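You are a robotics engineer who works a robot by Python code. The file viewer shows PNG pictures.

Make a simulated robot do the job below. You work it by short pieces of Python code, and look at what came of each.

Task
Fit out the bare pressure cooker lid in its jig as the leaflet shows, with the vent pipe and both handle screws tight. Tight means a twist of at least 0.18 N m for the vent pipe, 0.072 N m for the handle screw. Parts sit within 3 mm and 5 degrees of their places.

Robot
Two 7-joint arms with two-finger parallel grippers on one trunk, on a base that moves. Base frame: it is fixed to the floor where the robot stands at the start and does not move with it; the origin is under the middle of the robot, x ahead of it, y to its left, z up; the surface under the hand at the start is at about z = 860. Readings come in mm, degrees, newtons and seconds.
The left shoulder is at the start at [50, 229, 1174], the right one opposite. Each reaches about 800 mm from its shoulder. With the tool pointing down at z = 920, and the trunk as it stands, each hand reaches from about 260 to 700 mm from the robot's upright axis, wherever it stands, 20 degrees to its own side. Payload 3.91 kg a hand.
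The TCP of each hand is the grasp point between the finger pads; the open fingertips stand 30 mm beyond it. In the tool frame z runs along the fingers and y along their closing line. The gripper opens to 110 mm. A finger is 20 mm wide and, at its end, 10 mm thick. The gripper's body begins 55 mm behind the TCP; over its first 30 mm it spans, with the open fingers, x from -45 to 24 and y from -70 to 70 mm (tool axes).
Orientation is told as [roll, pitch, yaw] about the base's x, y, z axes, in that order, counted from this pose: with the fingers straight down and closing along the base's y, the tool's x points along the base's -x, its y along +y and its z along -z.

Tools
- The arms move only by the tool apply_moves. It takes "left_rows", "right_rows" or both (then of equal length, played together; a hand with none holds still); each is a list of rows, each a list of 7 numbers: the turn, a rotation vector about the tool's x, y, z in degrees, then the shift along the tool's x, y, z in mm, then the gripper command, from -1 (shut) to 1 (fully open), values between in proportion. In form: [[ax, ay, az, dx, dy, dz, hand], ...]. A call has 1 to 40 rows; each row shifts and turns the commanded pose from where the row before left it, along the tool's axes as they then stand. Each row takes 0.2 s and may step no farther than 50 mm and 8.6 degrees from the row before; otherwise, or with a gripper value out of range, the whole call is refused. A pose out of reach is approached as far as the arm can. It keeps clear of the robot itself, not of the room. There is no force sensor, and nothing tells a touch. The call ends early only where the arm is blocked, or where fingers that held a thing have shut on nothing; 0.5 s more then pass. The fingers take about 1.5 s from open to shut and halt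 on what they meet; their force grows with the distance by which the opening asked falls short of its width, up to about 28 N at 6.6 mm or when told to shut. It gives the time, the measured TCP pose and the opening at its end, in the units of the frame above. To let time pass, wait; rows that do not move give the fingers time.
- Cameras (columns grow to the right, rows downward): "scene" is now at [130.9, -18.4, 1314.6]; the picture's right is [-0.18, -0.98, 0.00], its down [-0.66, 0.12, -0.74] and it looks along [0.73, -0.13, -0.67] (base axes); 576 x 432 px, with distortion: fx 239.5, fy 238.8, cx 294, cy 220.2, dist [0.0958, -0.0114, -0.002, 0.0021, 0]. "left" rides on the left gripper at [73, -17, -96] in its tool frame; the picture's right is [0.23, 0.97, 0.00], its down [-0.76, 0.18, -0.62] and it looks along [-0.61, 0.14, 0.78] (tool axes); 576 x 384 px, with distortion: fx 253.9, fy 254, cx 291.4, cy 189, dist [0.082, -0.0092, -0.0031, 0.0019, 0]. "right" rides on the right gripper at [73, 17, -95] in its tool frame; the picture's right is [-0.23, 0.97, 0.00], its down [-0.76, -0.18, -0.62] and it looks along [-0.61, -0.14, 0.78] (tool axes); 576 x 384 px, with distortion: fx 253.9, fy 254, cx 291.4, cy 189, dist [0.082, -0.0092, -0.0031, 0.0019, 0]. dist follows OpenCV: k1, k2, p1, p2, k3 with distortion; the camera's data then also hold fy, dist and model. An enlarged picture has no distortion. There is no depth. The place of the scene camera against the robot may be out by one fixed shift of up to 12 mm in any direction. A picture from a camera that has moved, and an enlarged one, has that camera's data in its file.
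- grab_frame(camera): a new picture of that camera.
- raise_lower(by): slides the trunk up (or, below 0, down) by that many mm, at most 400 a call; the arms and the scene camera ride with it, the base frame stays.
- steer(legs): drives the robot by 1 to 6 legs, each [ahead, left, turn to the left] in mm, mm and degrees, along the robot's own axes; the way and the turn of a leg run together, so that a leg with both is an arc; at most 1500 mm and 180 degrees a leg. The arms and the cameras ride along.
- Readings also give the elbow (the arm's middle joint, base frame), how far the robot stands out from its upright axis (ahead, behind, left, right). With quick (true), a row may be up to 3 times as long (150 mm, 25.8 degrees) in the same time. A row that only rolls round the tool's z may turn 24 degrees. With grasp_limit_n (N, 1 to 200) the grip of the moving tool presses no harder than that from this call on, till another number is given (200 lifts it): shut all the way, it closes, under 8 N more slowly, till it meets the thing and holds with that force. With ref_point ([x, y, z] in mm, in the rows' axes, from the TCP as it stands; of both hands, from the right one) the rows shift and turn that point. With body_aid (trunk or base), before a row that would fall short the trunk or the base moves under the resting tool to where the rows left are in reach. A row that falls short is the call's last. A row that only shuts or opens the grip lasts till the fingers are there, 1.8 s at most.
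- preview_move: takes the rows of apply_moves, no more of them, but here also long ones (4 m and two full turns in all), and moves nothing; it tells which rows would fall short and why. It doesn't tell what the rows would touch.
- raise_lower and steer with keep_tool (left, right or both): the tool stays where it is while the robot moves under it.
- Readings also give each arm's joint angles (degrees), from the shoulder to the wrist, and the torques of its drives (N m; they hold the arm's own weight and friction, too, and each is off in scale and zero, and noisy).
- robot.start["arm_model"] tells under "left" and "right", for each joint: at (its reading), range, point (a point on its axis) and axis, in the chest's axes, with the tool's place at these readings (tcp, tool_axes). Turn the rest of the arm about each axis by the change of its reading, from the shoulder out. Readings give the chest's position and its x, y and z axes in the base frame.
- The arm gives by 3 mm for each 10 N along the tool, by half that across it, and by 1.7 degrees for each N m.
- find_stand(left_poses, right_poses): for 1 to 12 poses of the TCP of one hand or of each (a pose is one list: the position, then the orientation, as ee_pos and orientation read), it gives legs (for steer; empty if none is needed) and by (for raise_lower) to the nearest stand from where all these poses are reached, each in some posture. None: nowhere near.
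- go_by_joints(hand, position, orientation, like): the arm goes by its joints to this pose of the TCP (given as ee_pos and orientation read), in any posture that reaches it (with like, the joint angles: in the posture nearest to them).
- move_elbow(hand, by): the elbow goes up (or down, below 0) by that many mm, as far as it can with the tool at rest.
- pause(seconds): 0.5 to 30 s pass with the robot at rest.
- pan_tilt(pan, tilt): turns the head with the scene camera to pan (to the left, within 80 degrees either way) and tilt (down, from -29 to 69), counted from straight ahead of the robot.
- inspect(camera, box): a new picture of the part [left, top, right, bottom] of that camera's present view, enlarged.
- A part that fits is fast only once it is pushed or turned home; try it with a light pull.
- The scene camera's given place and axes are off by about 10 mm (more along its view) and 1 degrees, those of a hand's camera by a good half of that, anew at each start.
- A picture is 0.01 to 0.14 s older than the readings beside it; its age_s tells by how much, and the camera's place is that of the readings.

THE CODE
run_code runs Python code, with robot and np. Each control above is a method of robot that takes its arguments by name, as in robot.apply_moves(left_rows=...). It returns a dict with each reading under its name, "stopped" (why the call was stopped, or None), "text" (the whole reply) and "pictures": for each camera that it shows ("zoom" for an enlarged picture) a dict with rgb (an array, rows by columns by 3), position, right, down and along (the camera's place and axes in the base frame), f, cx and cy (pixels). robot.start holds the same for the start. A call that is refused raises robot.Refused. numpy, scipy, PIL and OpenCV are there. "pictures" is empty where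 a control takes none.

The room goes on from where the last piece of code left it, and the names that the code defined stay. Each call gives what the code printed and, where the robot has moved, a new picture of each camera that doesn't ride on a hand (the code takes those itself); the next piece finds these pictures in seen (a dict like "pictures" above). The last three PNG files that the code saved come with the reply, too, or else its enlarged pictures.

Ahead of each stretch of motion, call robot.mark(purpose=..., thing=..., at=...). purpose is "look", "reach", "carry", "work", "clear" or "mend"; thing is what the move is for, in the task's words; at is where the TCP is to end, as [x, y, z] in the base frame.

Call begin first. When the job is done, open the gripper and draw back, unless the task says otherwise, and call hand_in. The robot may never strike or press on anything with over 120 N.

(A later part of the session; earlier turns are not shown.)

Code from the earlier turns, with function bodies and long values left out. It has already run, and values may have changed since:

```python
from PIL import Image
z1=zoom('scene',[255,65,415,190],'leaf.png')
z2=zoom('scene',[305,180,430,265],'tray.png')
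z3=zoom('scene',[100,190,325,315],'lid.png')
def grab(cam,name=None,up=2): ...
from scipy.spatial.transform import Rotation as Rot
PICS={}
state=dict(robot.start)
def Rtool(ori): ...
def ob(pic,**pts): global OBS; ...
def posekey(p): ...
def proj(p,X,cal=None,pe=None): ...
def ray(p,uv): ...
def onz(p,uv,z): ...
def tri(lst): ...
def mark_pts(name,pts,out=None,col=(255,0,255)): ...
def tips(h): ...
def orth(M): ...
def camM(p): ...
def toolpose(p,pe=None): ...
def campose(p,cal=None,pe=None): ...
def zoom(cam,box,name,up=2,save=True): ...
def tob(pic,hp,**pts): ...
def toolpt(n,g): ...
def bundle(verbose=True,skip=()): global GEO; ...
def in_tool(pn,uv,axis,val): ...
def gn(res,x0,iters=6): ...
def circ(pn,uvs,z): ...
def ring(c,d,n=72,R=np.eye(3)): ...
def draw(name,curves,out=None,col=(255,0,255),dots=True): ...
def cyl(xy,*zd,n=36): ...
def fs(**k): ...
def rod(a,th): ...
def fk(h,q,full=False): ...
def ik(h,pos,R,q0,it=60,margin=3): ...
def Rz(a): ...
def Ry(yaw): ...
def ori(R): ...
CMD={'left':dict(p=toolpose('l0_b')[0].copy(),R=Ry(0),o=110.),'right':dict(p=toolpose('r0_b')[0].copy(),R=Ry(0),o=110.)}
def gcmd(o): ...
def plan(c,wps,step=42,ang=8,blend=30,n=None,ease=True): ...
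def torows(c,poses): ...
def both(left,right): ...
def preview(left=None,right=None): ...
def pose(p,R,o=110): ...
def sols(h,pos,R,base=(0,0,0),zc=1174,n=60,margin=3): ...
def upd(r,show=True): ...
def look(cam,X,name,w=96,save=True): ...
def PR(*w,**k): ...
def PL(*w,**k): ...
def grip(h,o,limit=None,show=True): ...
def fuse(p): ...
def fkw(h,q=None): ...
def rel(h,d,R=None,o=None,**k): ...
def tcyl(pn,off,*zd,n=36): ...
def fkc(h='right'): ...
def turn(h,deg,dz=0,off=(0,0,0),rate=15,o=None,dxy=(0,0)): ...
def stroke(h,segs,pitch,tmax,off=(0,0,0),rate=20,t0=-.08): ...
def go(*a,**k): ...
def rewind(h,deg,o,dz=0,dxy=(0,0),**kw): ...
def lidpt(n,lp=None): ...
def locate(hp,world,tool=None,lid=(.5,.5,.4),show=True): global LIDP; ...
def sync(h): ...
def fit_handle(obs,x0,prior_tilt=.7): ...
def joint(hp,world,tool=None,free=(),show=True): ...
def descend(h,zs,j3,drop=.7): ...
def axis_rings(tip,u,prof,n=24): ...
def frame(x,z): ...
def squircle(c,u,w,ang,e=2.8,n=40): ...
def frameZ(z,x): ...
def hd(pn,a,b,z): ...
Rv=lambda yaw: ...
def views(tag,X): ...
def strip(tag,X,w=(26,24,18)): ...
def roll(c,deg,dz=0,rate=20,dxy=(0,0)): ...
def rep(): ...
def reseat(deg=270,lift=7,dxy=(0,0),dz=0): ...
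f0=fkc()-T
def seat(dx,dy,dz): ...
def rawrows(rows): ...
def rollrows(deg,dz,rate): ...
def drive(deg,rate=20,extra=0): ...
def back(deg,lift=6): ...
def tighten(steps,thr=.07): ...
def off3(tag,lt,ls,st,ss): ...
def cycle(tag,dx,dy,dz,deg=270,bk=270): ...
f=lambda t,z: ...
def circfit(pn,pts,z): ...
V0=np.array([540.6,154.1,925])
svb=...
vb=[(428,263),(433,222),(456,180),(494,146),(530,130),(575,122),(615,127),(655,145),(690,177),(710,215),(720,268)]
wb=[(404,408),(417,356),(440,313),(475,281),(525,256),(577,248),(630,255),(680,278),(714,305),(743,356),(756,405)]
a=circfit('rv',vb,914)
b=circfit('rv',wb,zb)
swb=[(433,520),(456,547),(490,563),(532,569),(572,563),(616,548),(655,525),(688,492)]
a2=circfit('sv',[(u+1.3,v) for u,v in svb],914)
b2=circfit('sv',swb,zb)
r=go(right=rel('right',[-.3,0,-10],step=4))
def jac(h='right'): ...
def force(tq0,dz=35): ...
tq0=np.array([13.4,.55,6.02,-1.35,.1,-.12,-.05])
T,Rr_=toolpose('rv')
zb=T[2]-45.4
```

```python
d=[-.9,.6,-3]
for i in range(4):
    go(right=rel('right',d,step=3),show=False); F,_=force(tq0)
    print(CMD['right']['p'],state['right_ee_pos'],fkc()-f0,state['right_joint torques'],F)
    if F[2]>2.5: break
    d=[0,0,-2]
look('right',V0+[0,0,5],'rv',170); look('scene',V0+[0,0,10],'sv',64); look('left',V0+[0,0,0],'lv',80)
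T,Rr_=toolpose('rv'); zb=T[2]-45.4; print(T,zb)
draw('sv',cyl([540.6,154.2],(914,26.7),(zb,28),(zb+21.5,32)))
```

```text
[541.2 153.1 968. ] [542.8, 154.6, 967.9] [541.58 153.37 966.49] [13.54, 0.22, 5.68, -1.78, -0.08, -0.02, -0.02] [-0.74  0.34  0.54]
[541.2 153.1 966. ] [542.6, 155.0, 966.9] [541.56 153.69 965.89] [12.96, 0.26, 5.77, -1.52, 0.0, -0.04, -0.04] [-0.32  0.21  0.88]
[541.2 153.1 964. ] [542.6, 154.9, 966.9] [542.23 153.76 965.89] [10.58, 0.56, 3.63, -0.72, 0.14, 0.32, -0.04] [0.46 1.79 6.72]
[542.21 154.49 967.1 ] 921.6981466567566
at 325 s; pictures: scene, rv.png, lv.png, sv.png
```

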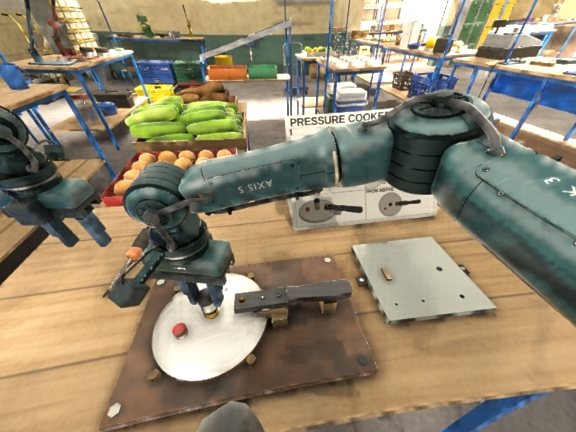

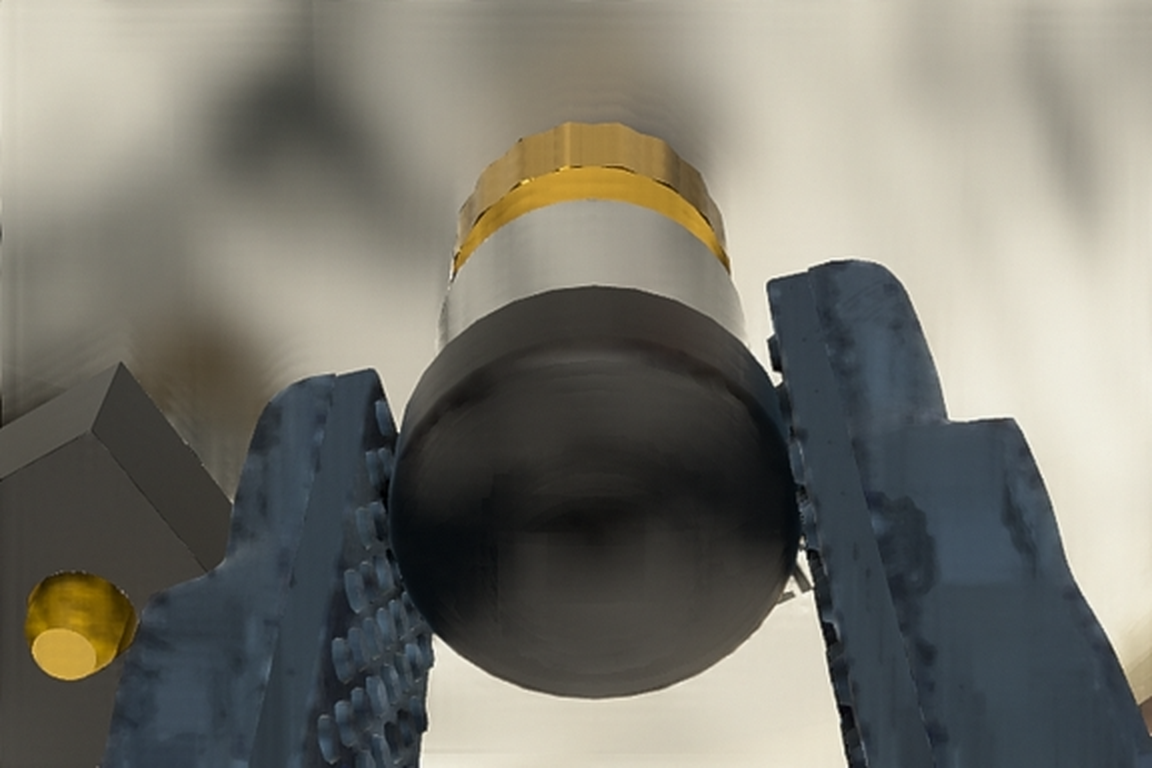

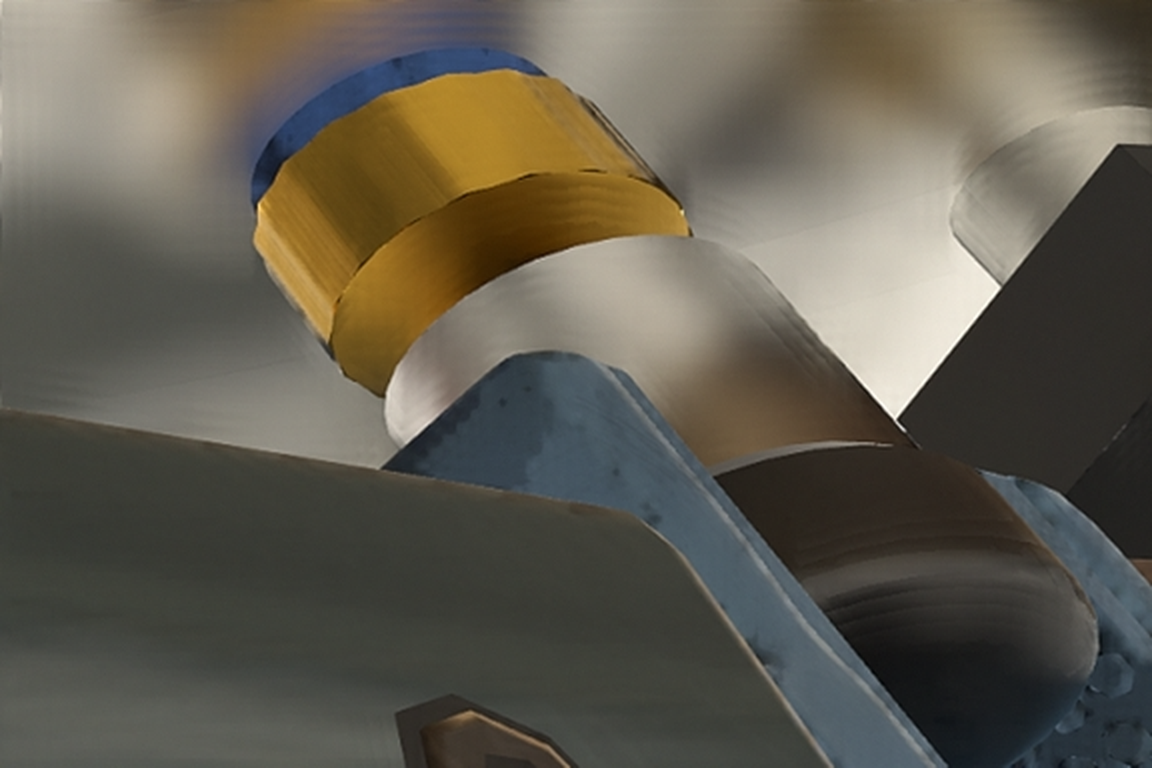

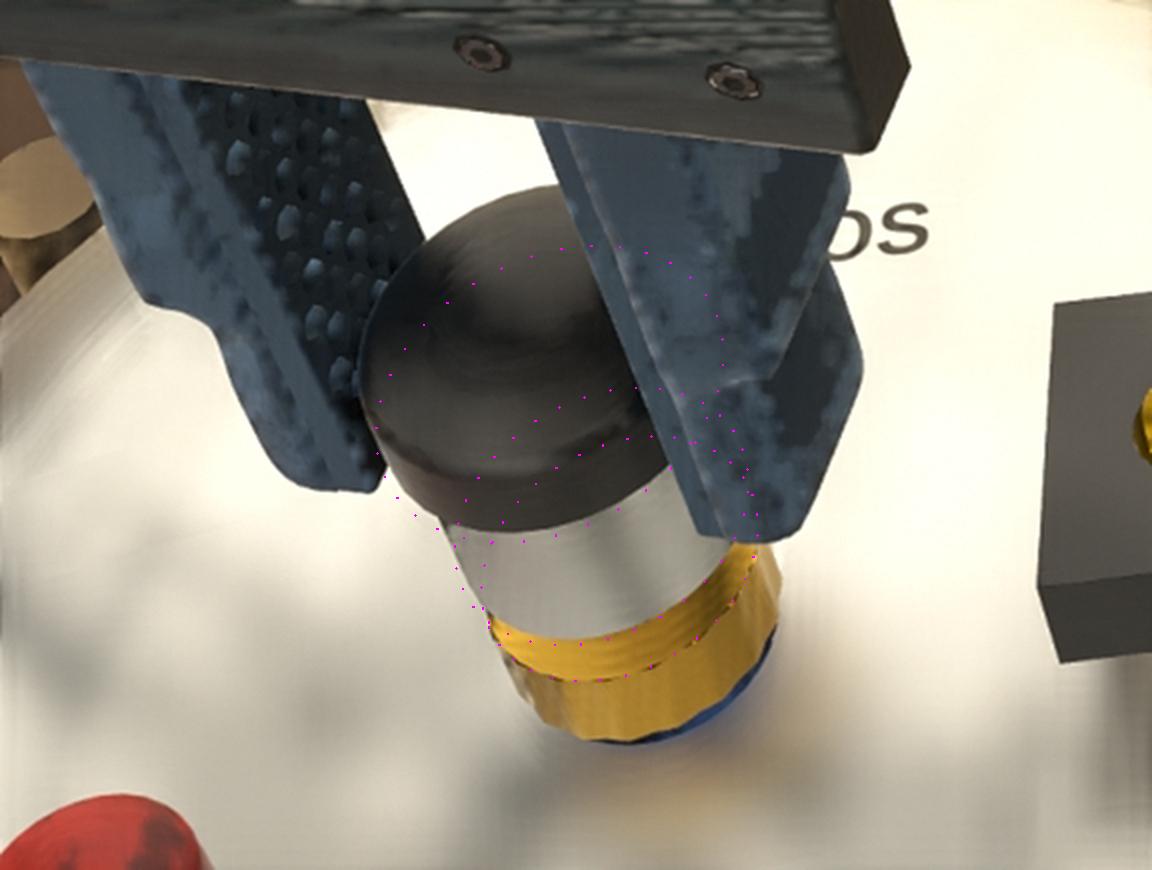

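```python
p=zoom('scene',[304,196,331,214],'sleaf2')
im=Image.open('sleaf2.png').point(lambda v:int(255*(v/255)**.6)); im.save('sleaf2.png')
```

```text
at 325 s; pictures: sleaf2.png
```

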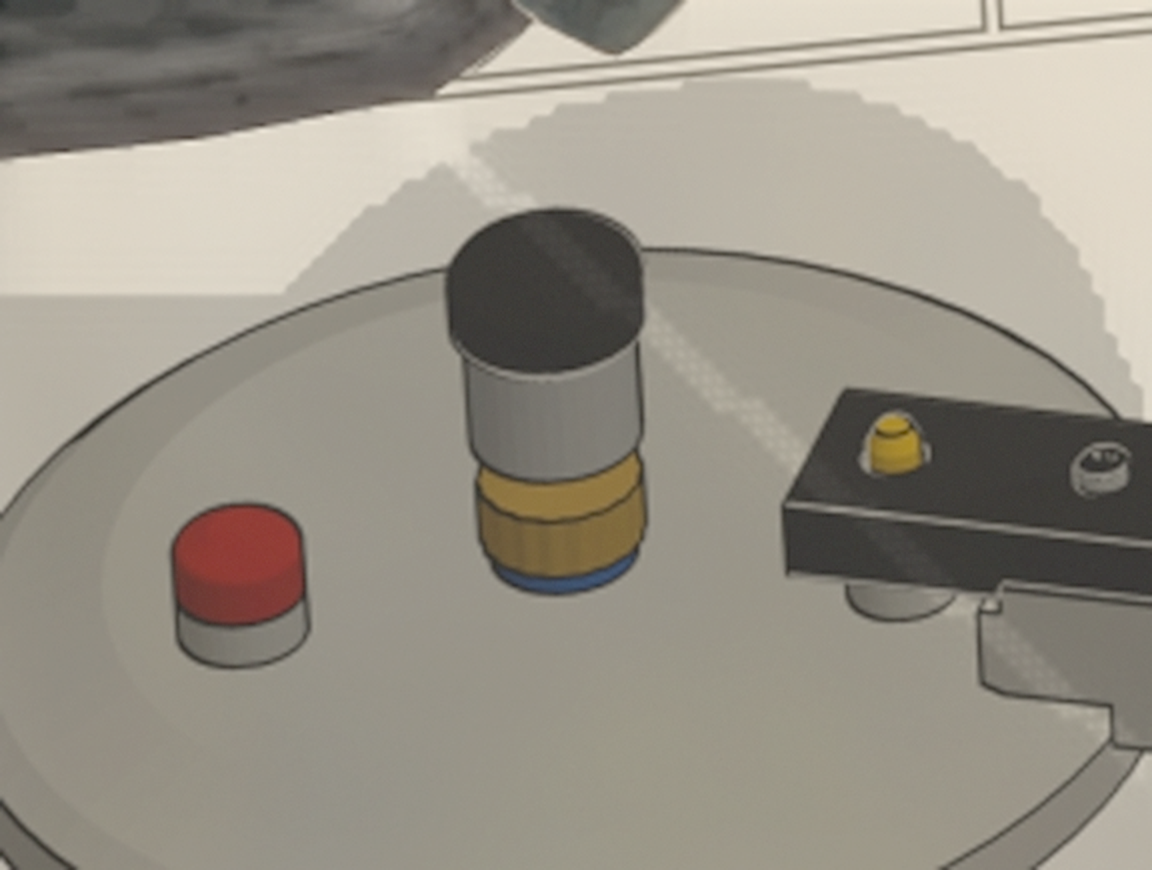

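```python
for n,z in (('z1',z1),('z2',z2),('z3',z3)):
    im=Image.fromarray(z['rgb']); im.resize((im.width*2,im.height*2),Image.LANCZOS).save('old_'+n+'.png')
print([k for k in PICS][:30])
```

```text
['s_tray', 'r0_tray', 'l0_tray', 's_lid', 'l0_lid', 's_drv', 's_jig', 'l0_jig', 'r0_jig', 'r0_f', 'l0_f', 's_f', 'r0_b', 'l0_b', 's_fr', 's_handle', 's_all', '_tmp', 'r1_tray', 's1_lid', 's1_tray', 's1_handle', 's1_drv', 'l1_drv', 'r2_w', 's2_w', 'r3_w', 'r4_a', 'r4_b', 's4']
at 325 s; pictures: old_z1.png, old_z2.png, old_z3.png
```

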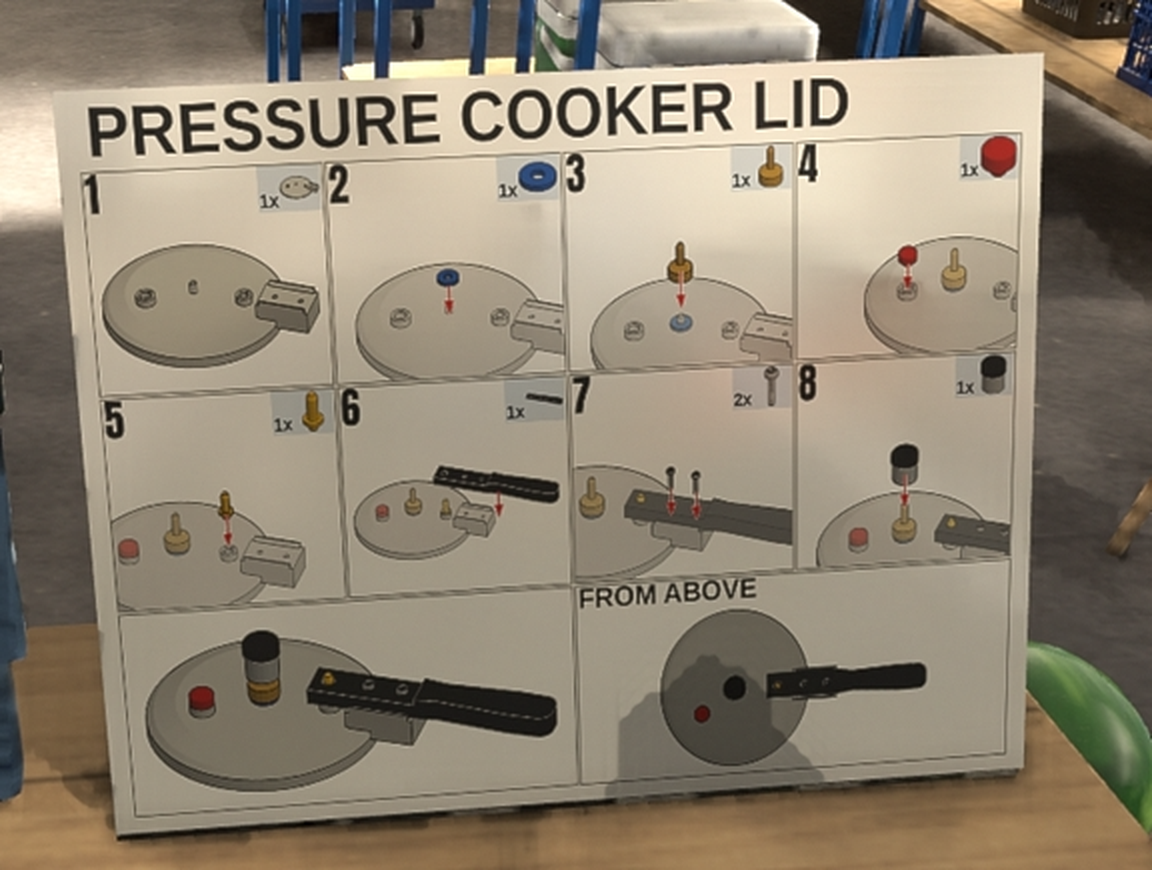

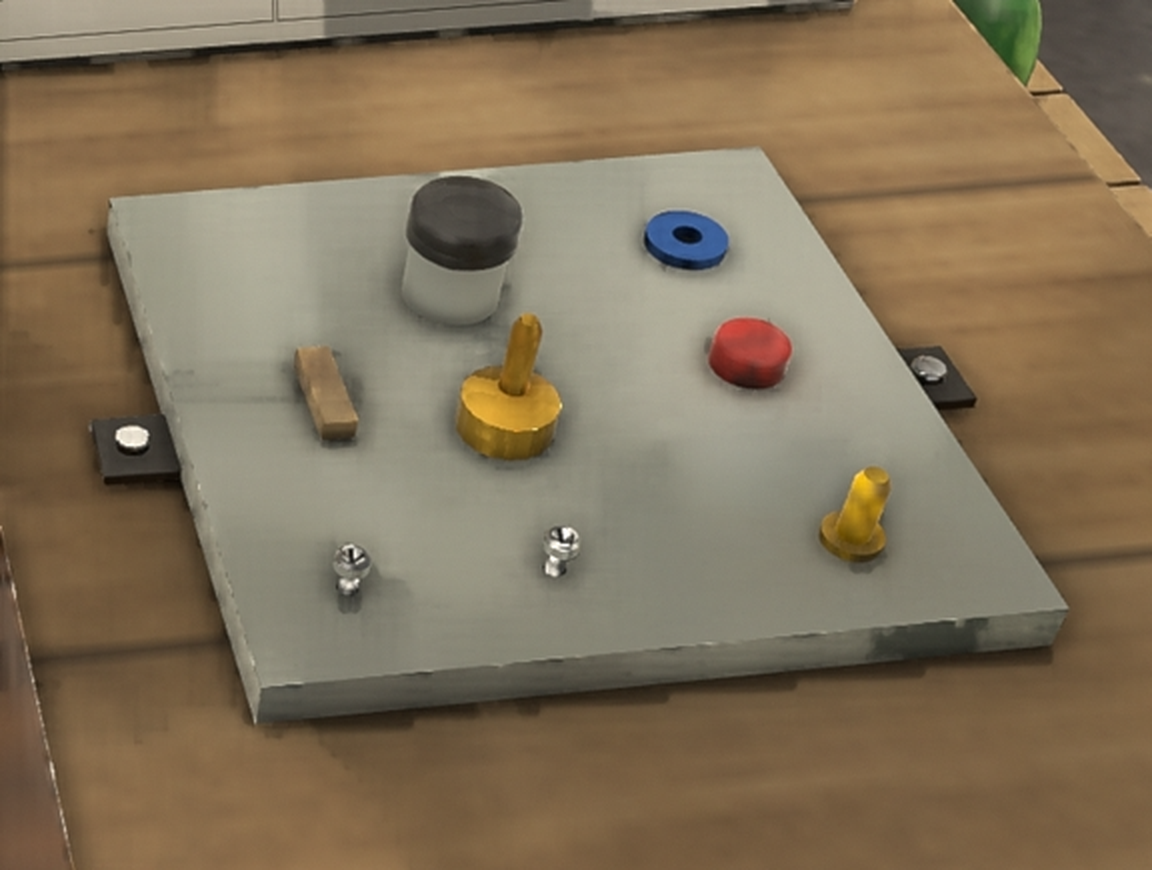

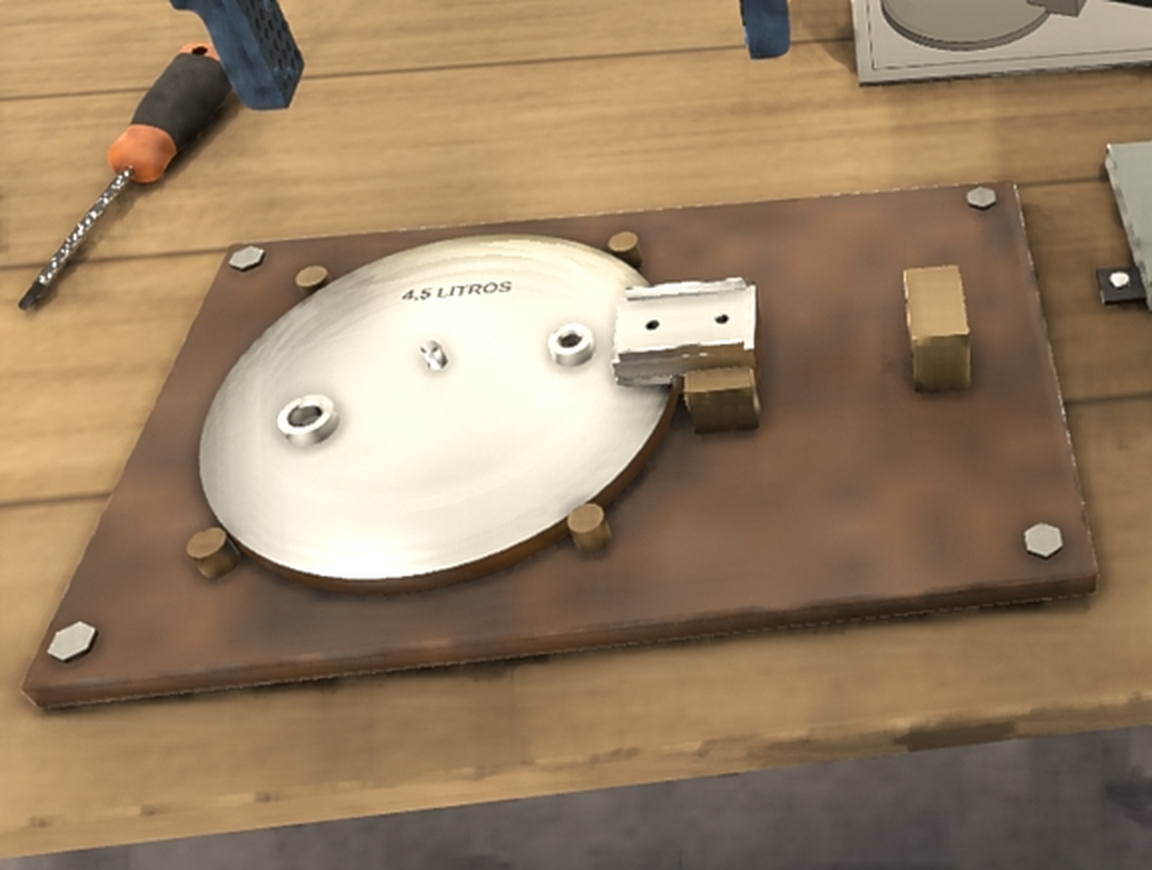

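```python
robot.mark(purpose="clear",thing="weight",at=[530.,-130.,1070.])
c1=dict(CMD['right'],p=CMD['right']['p']+[0,0,1.8]); c2=dict(c1,o=56)
Rc=[c1,c2]+plan(c2,[(c2['p']+[0,0,70],None,56),([530,-130,1070],None,56)],step=36,blend=22)
go(right=Rc)
look('scene',np.array([530,150,920]),'f1',110)
draw('f1',cyl([540.6,154.2],(914,26.7),(921.3,28),(942.8,32),(951.5,32)))
look('scene',np.array([533,55,925]),'f2',64)
look('left',np.array([535,120,920]),'f3',190)
```

```text
right t 328.3 cmd [ 530. -130. 1070.] [  0.    0.  -19.9] read [529.2, -129.0, 1068.3] [0.2, 0.0, -19.8] open 55.8 
    q [107.3, 51.1, -93.8, 117.7, -75.9, 93.4, -96.1] tq [10.74, -0.8, 5.24, -1.9, 0.06, 0.0, -0.06] chest z 1174.9
at 328 s; pictures: scene, f1.png, f2.png, f3.png
```

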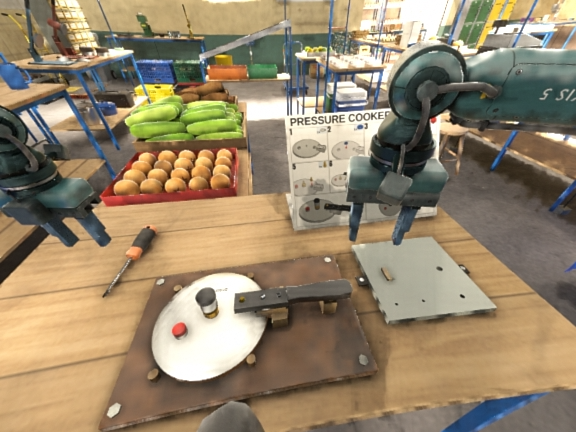

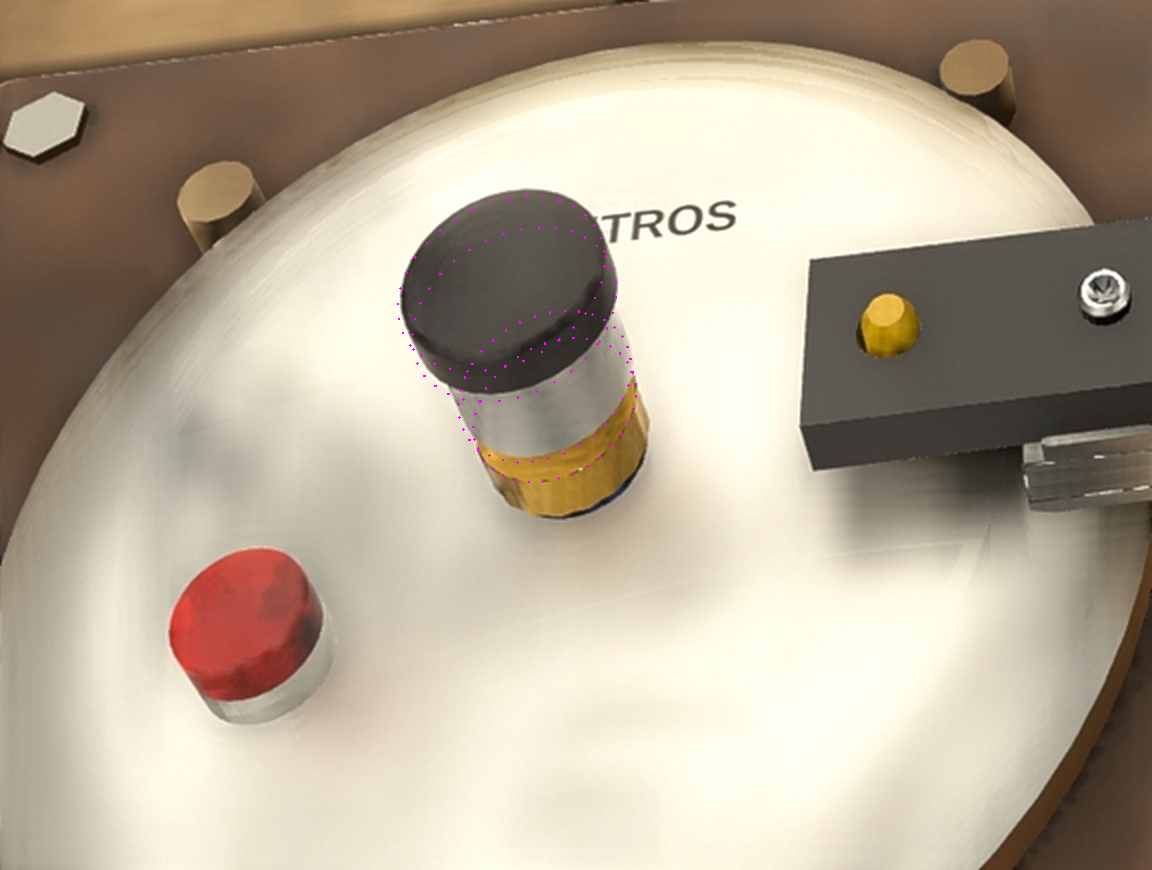

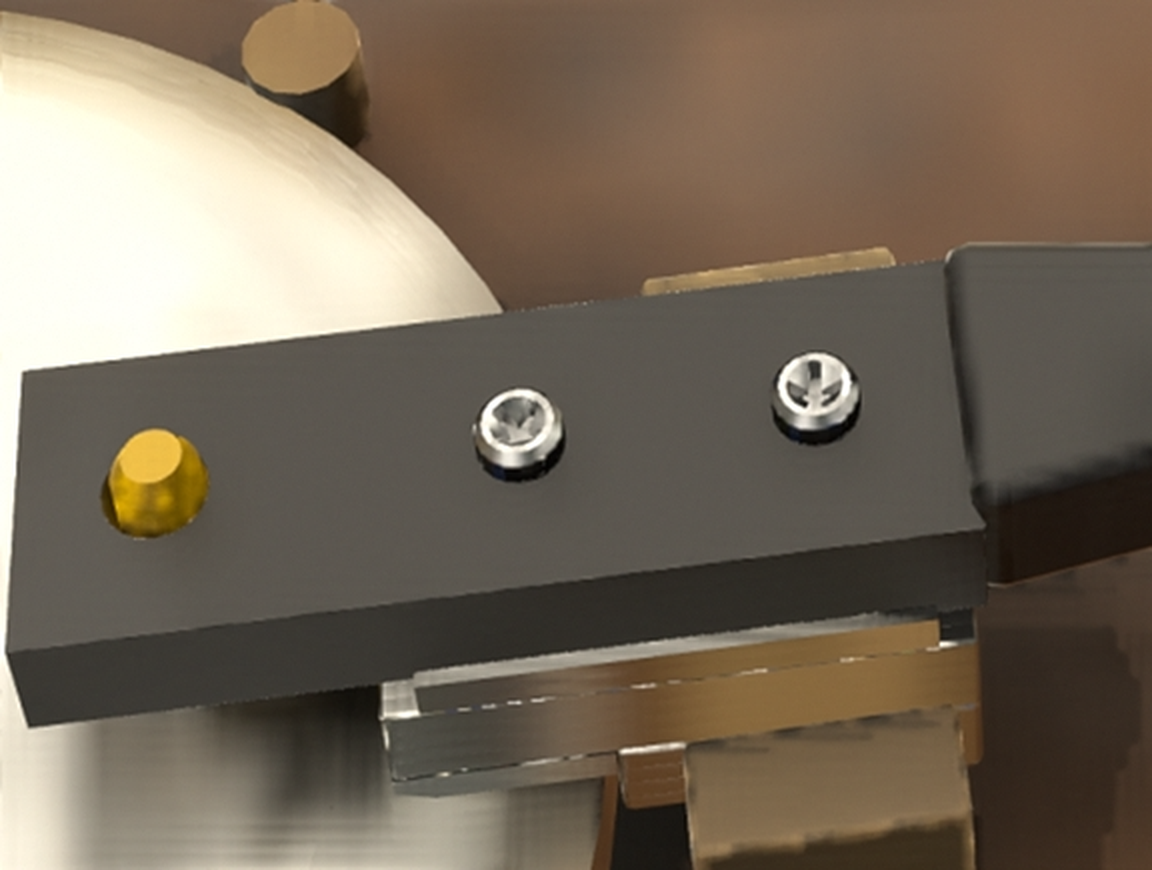

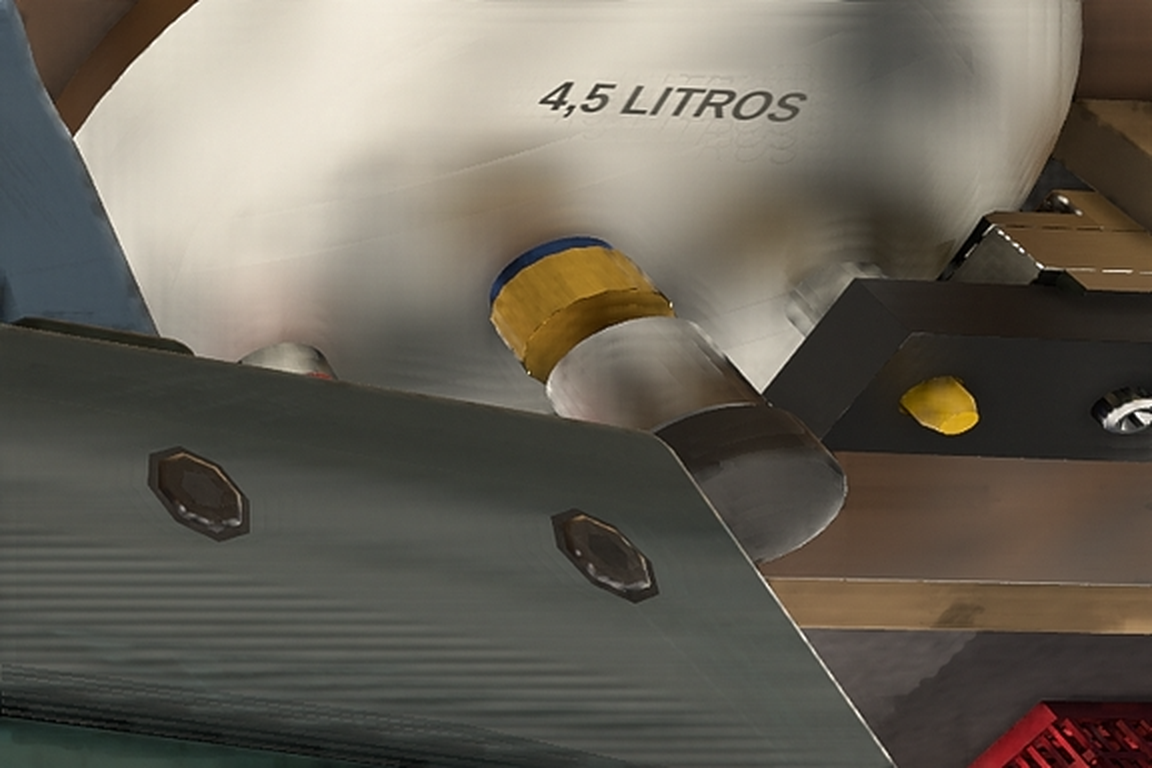

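```python
look('left',np.array([540.6,154.2,930]),'f4',100)
draw('f4',cyl([540.6,154.2],(914,26.7),(921.3,28),(942.8,32),(951.5,32)))
look('left',np.array([533,45,928]),'f5',60)
draw('f5',cyl([534.0,60.45],(925,9),(929.6,7))+cyl([532.2,30.5],(925,9),(929.6,7)))
draw('f2',cyl([534.0,60.45],(925,9),(929.6,7))+cyl([532.2,30.5],(925,9),(929.6,7)))
```

```text
at 328 s; pictures: f4.png, f5.png, f2.png
```

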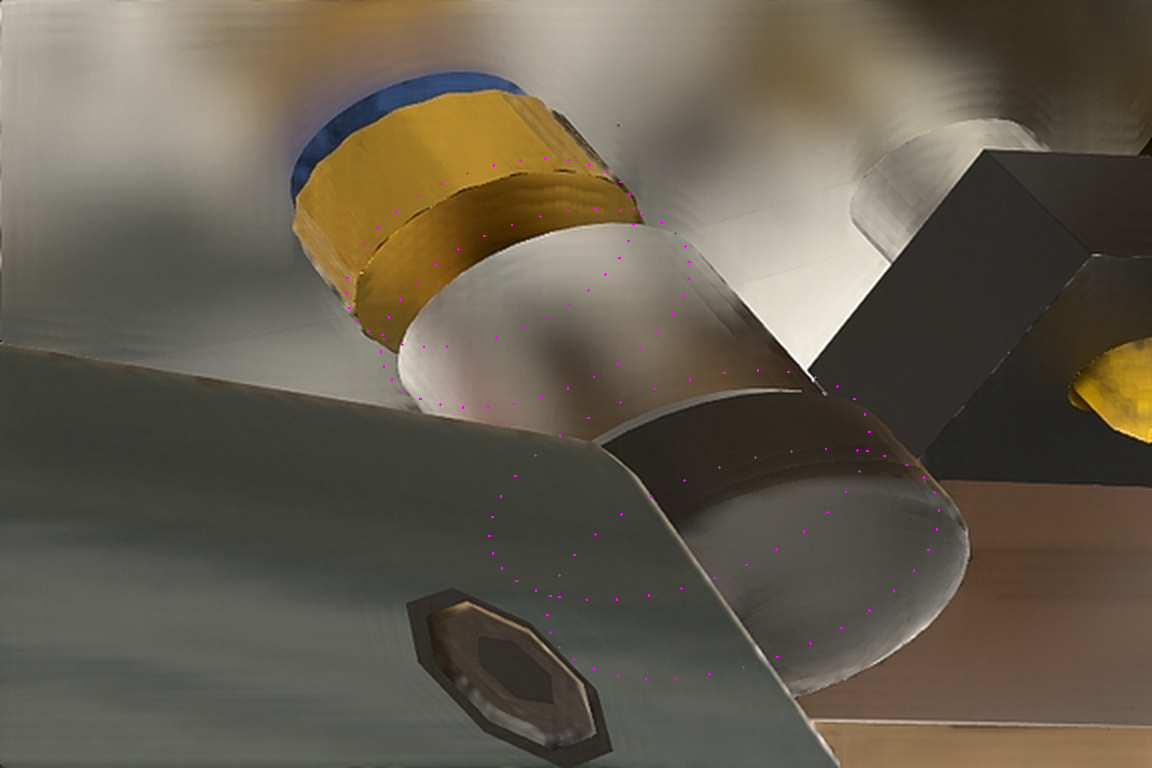

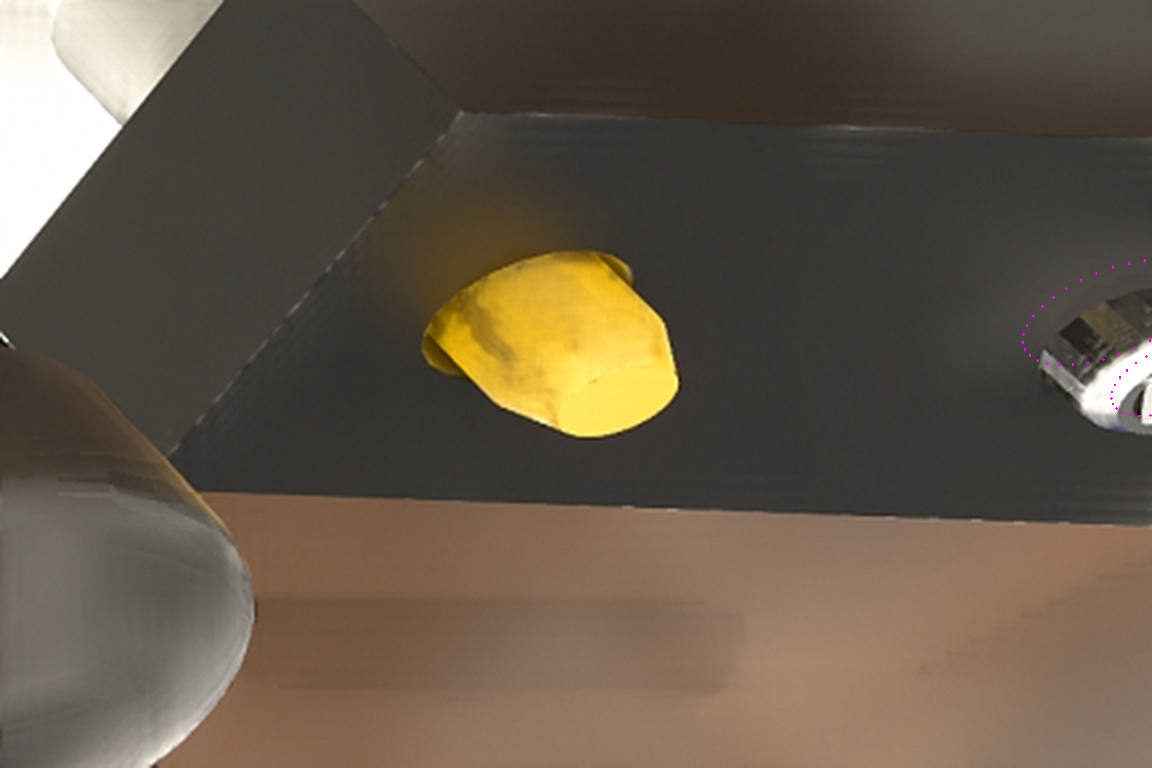

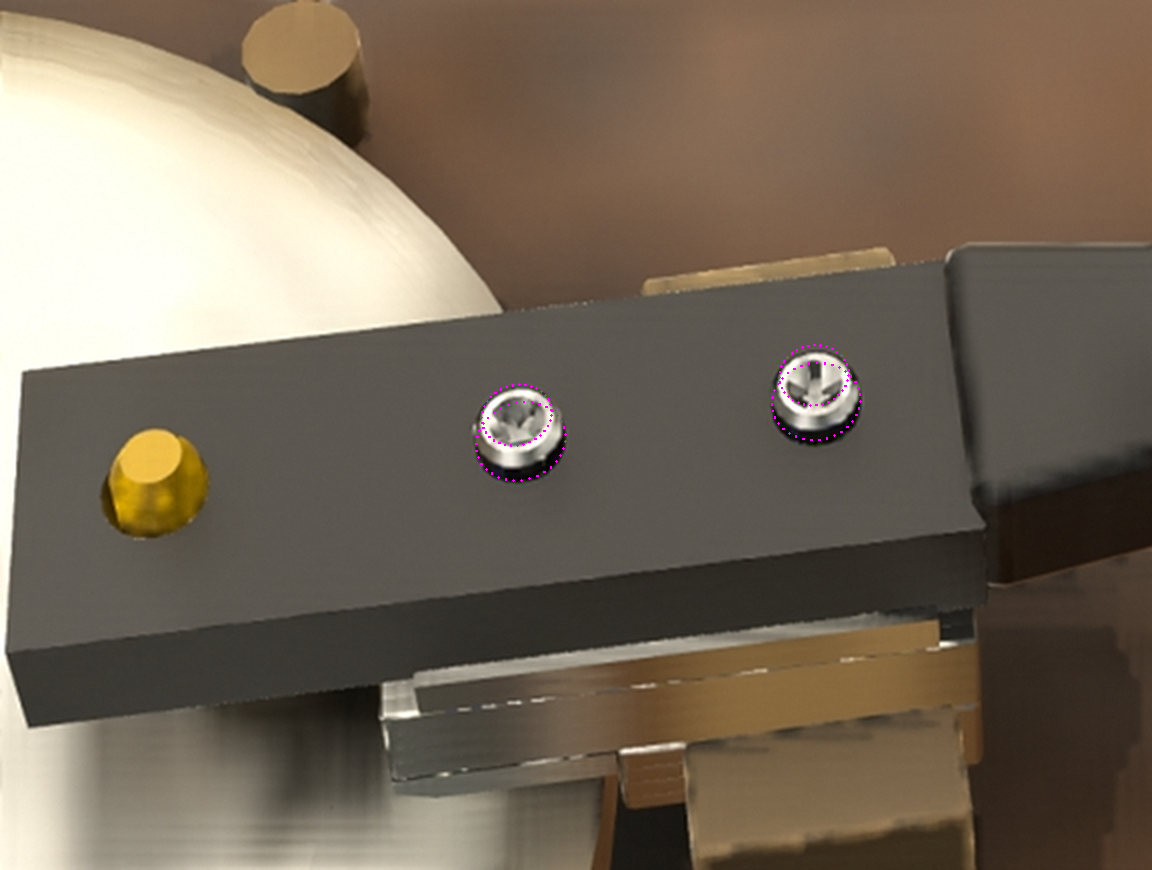

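Request:
hand_in()

```text
Handed in.
```

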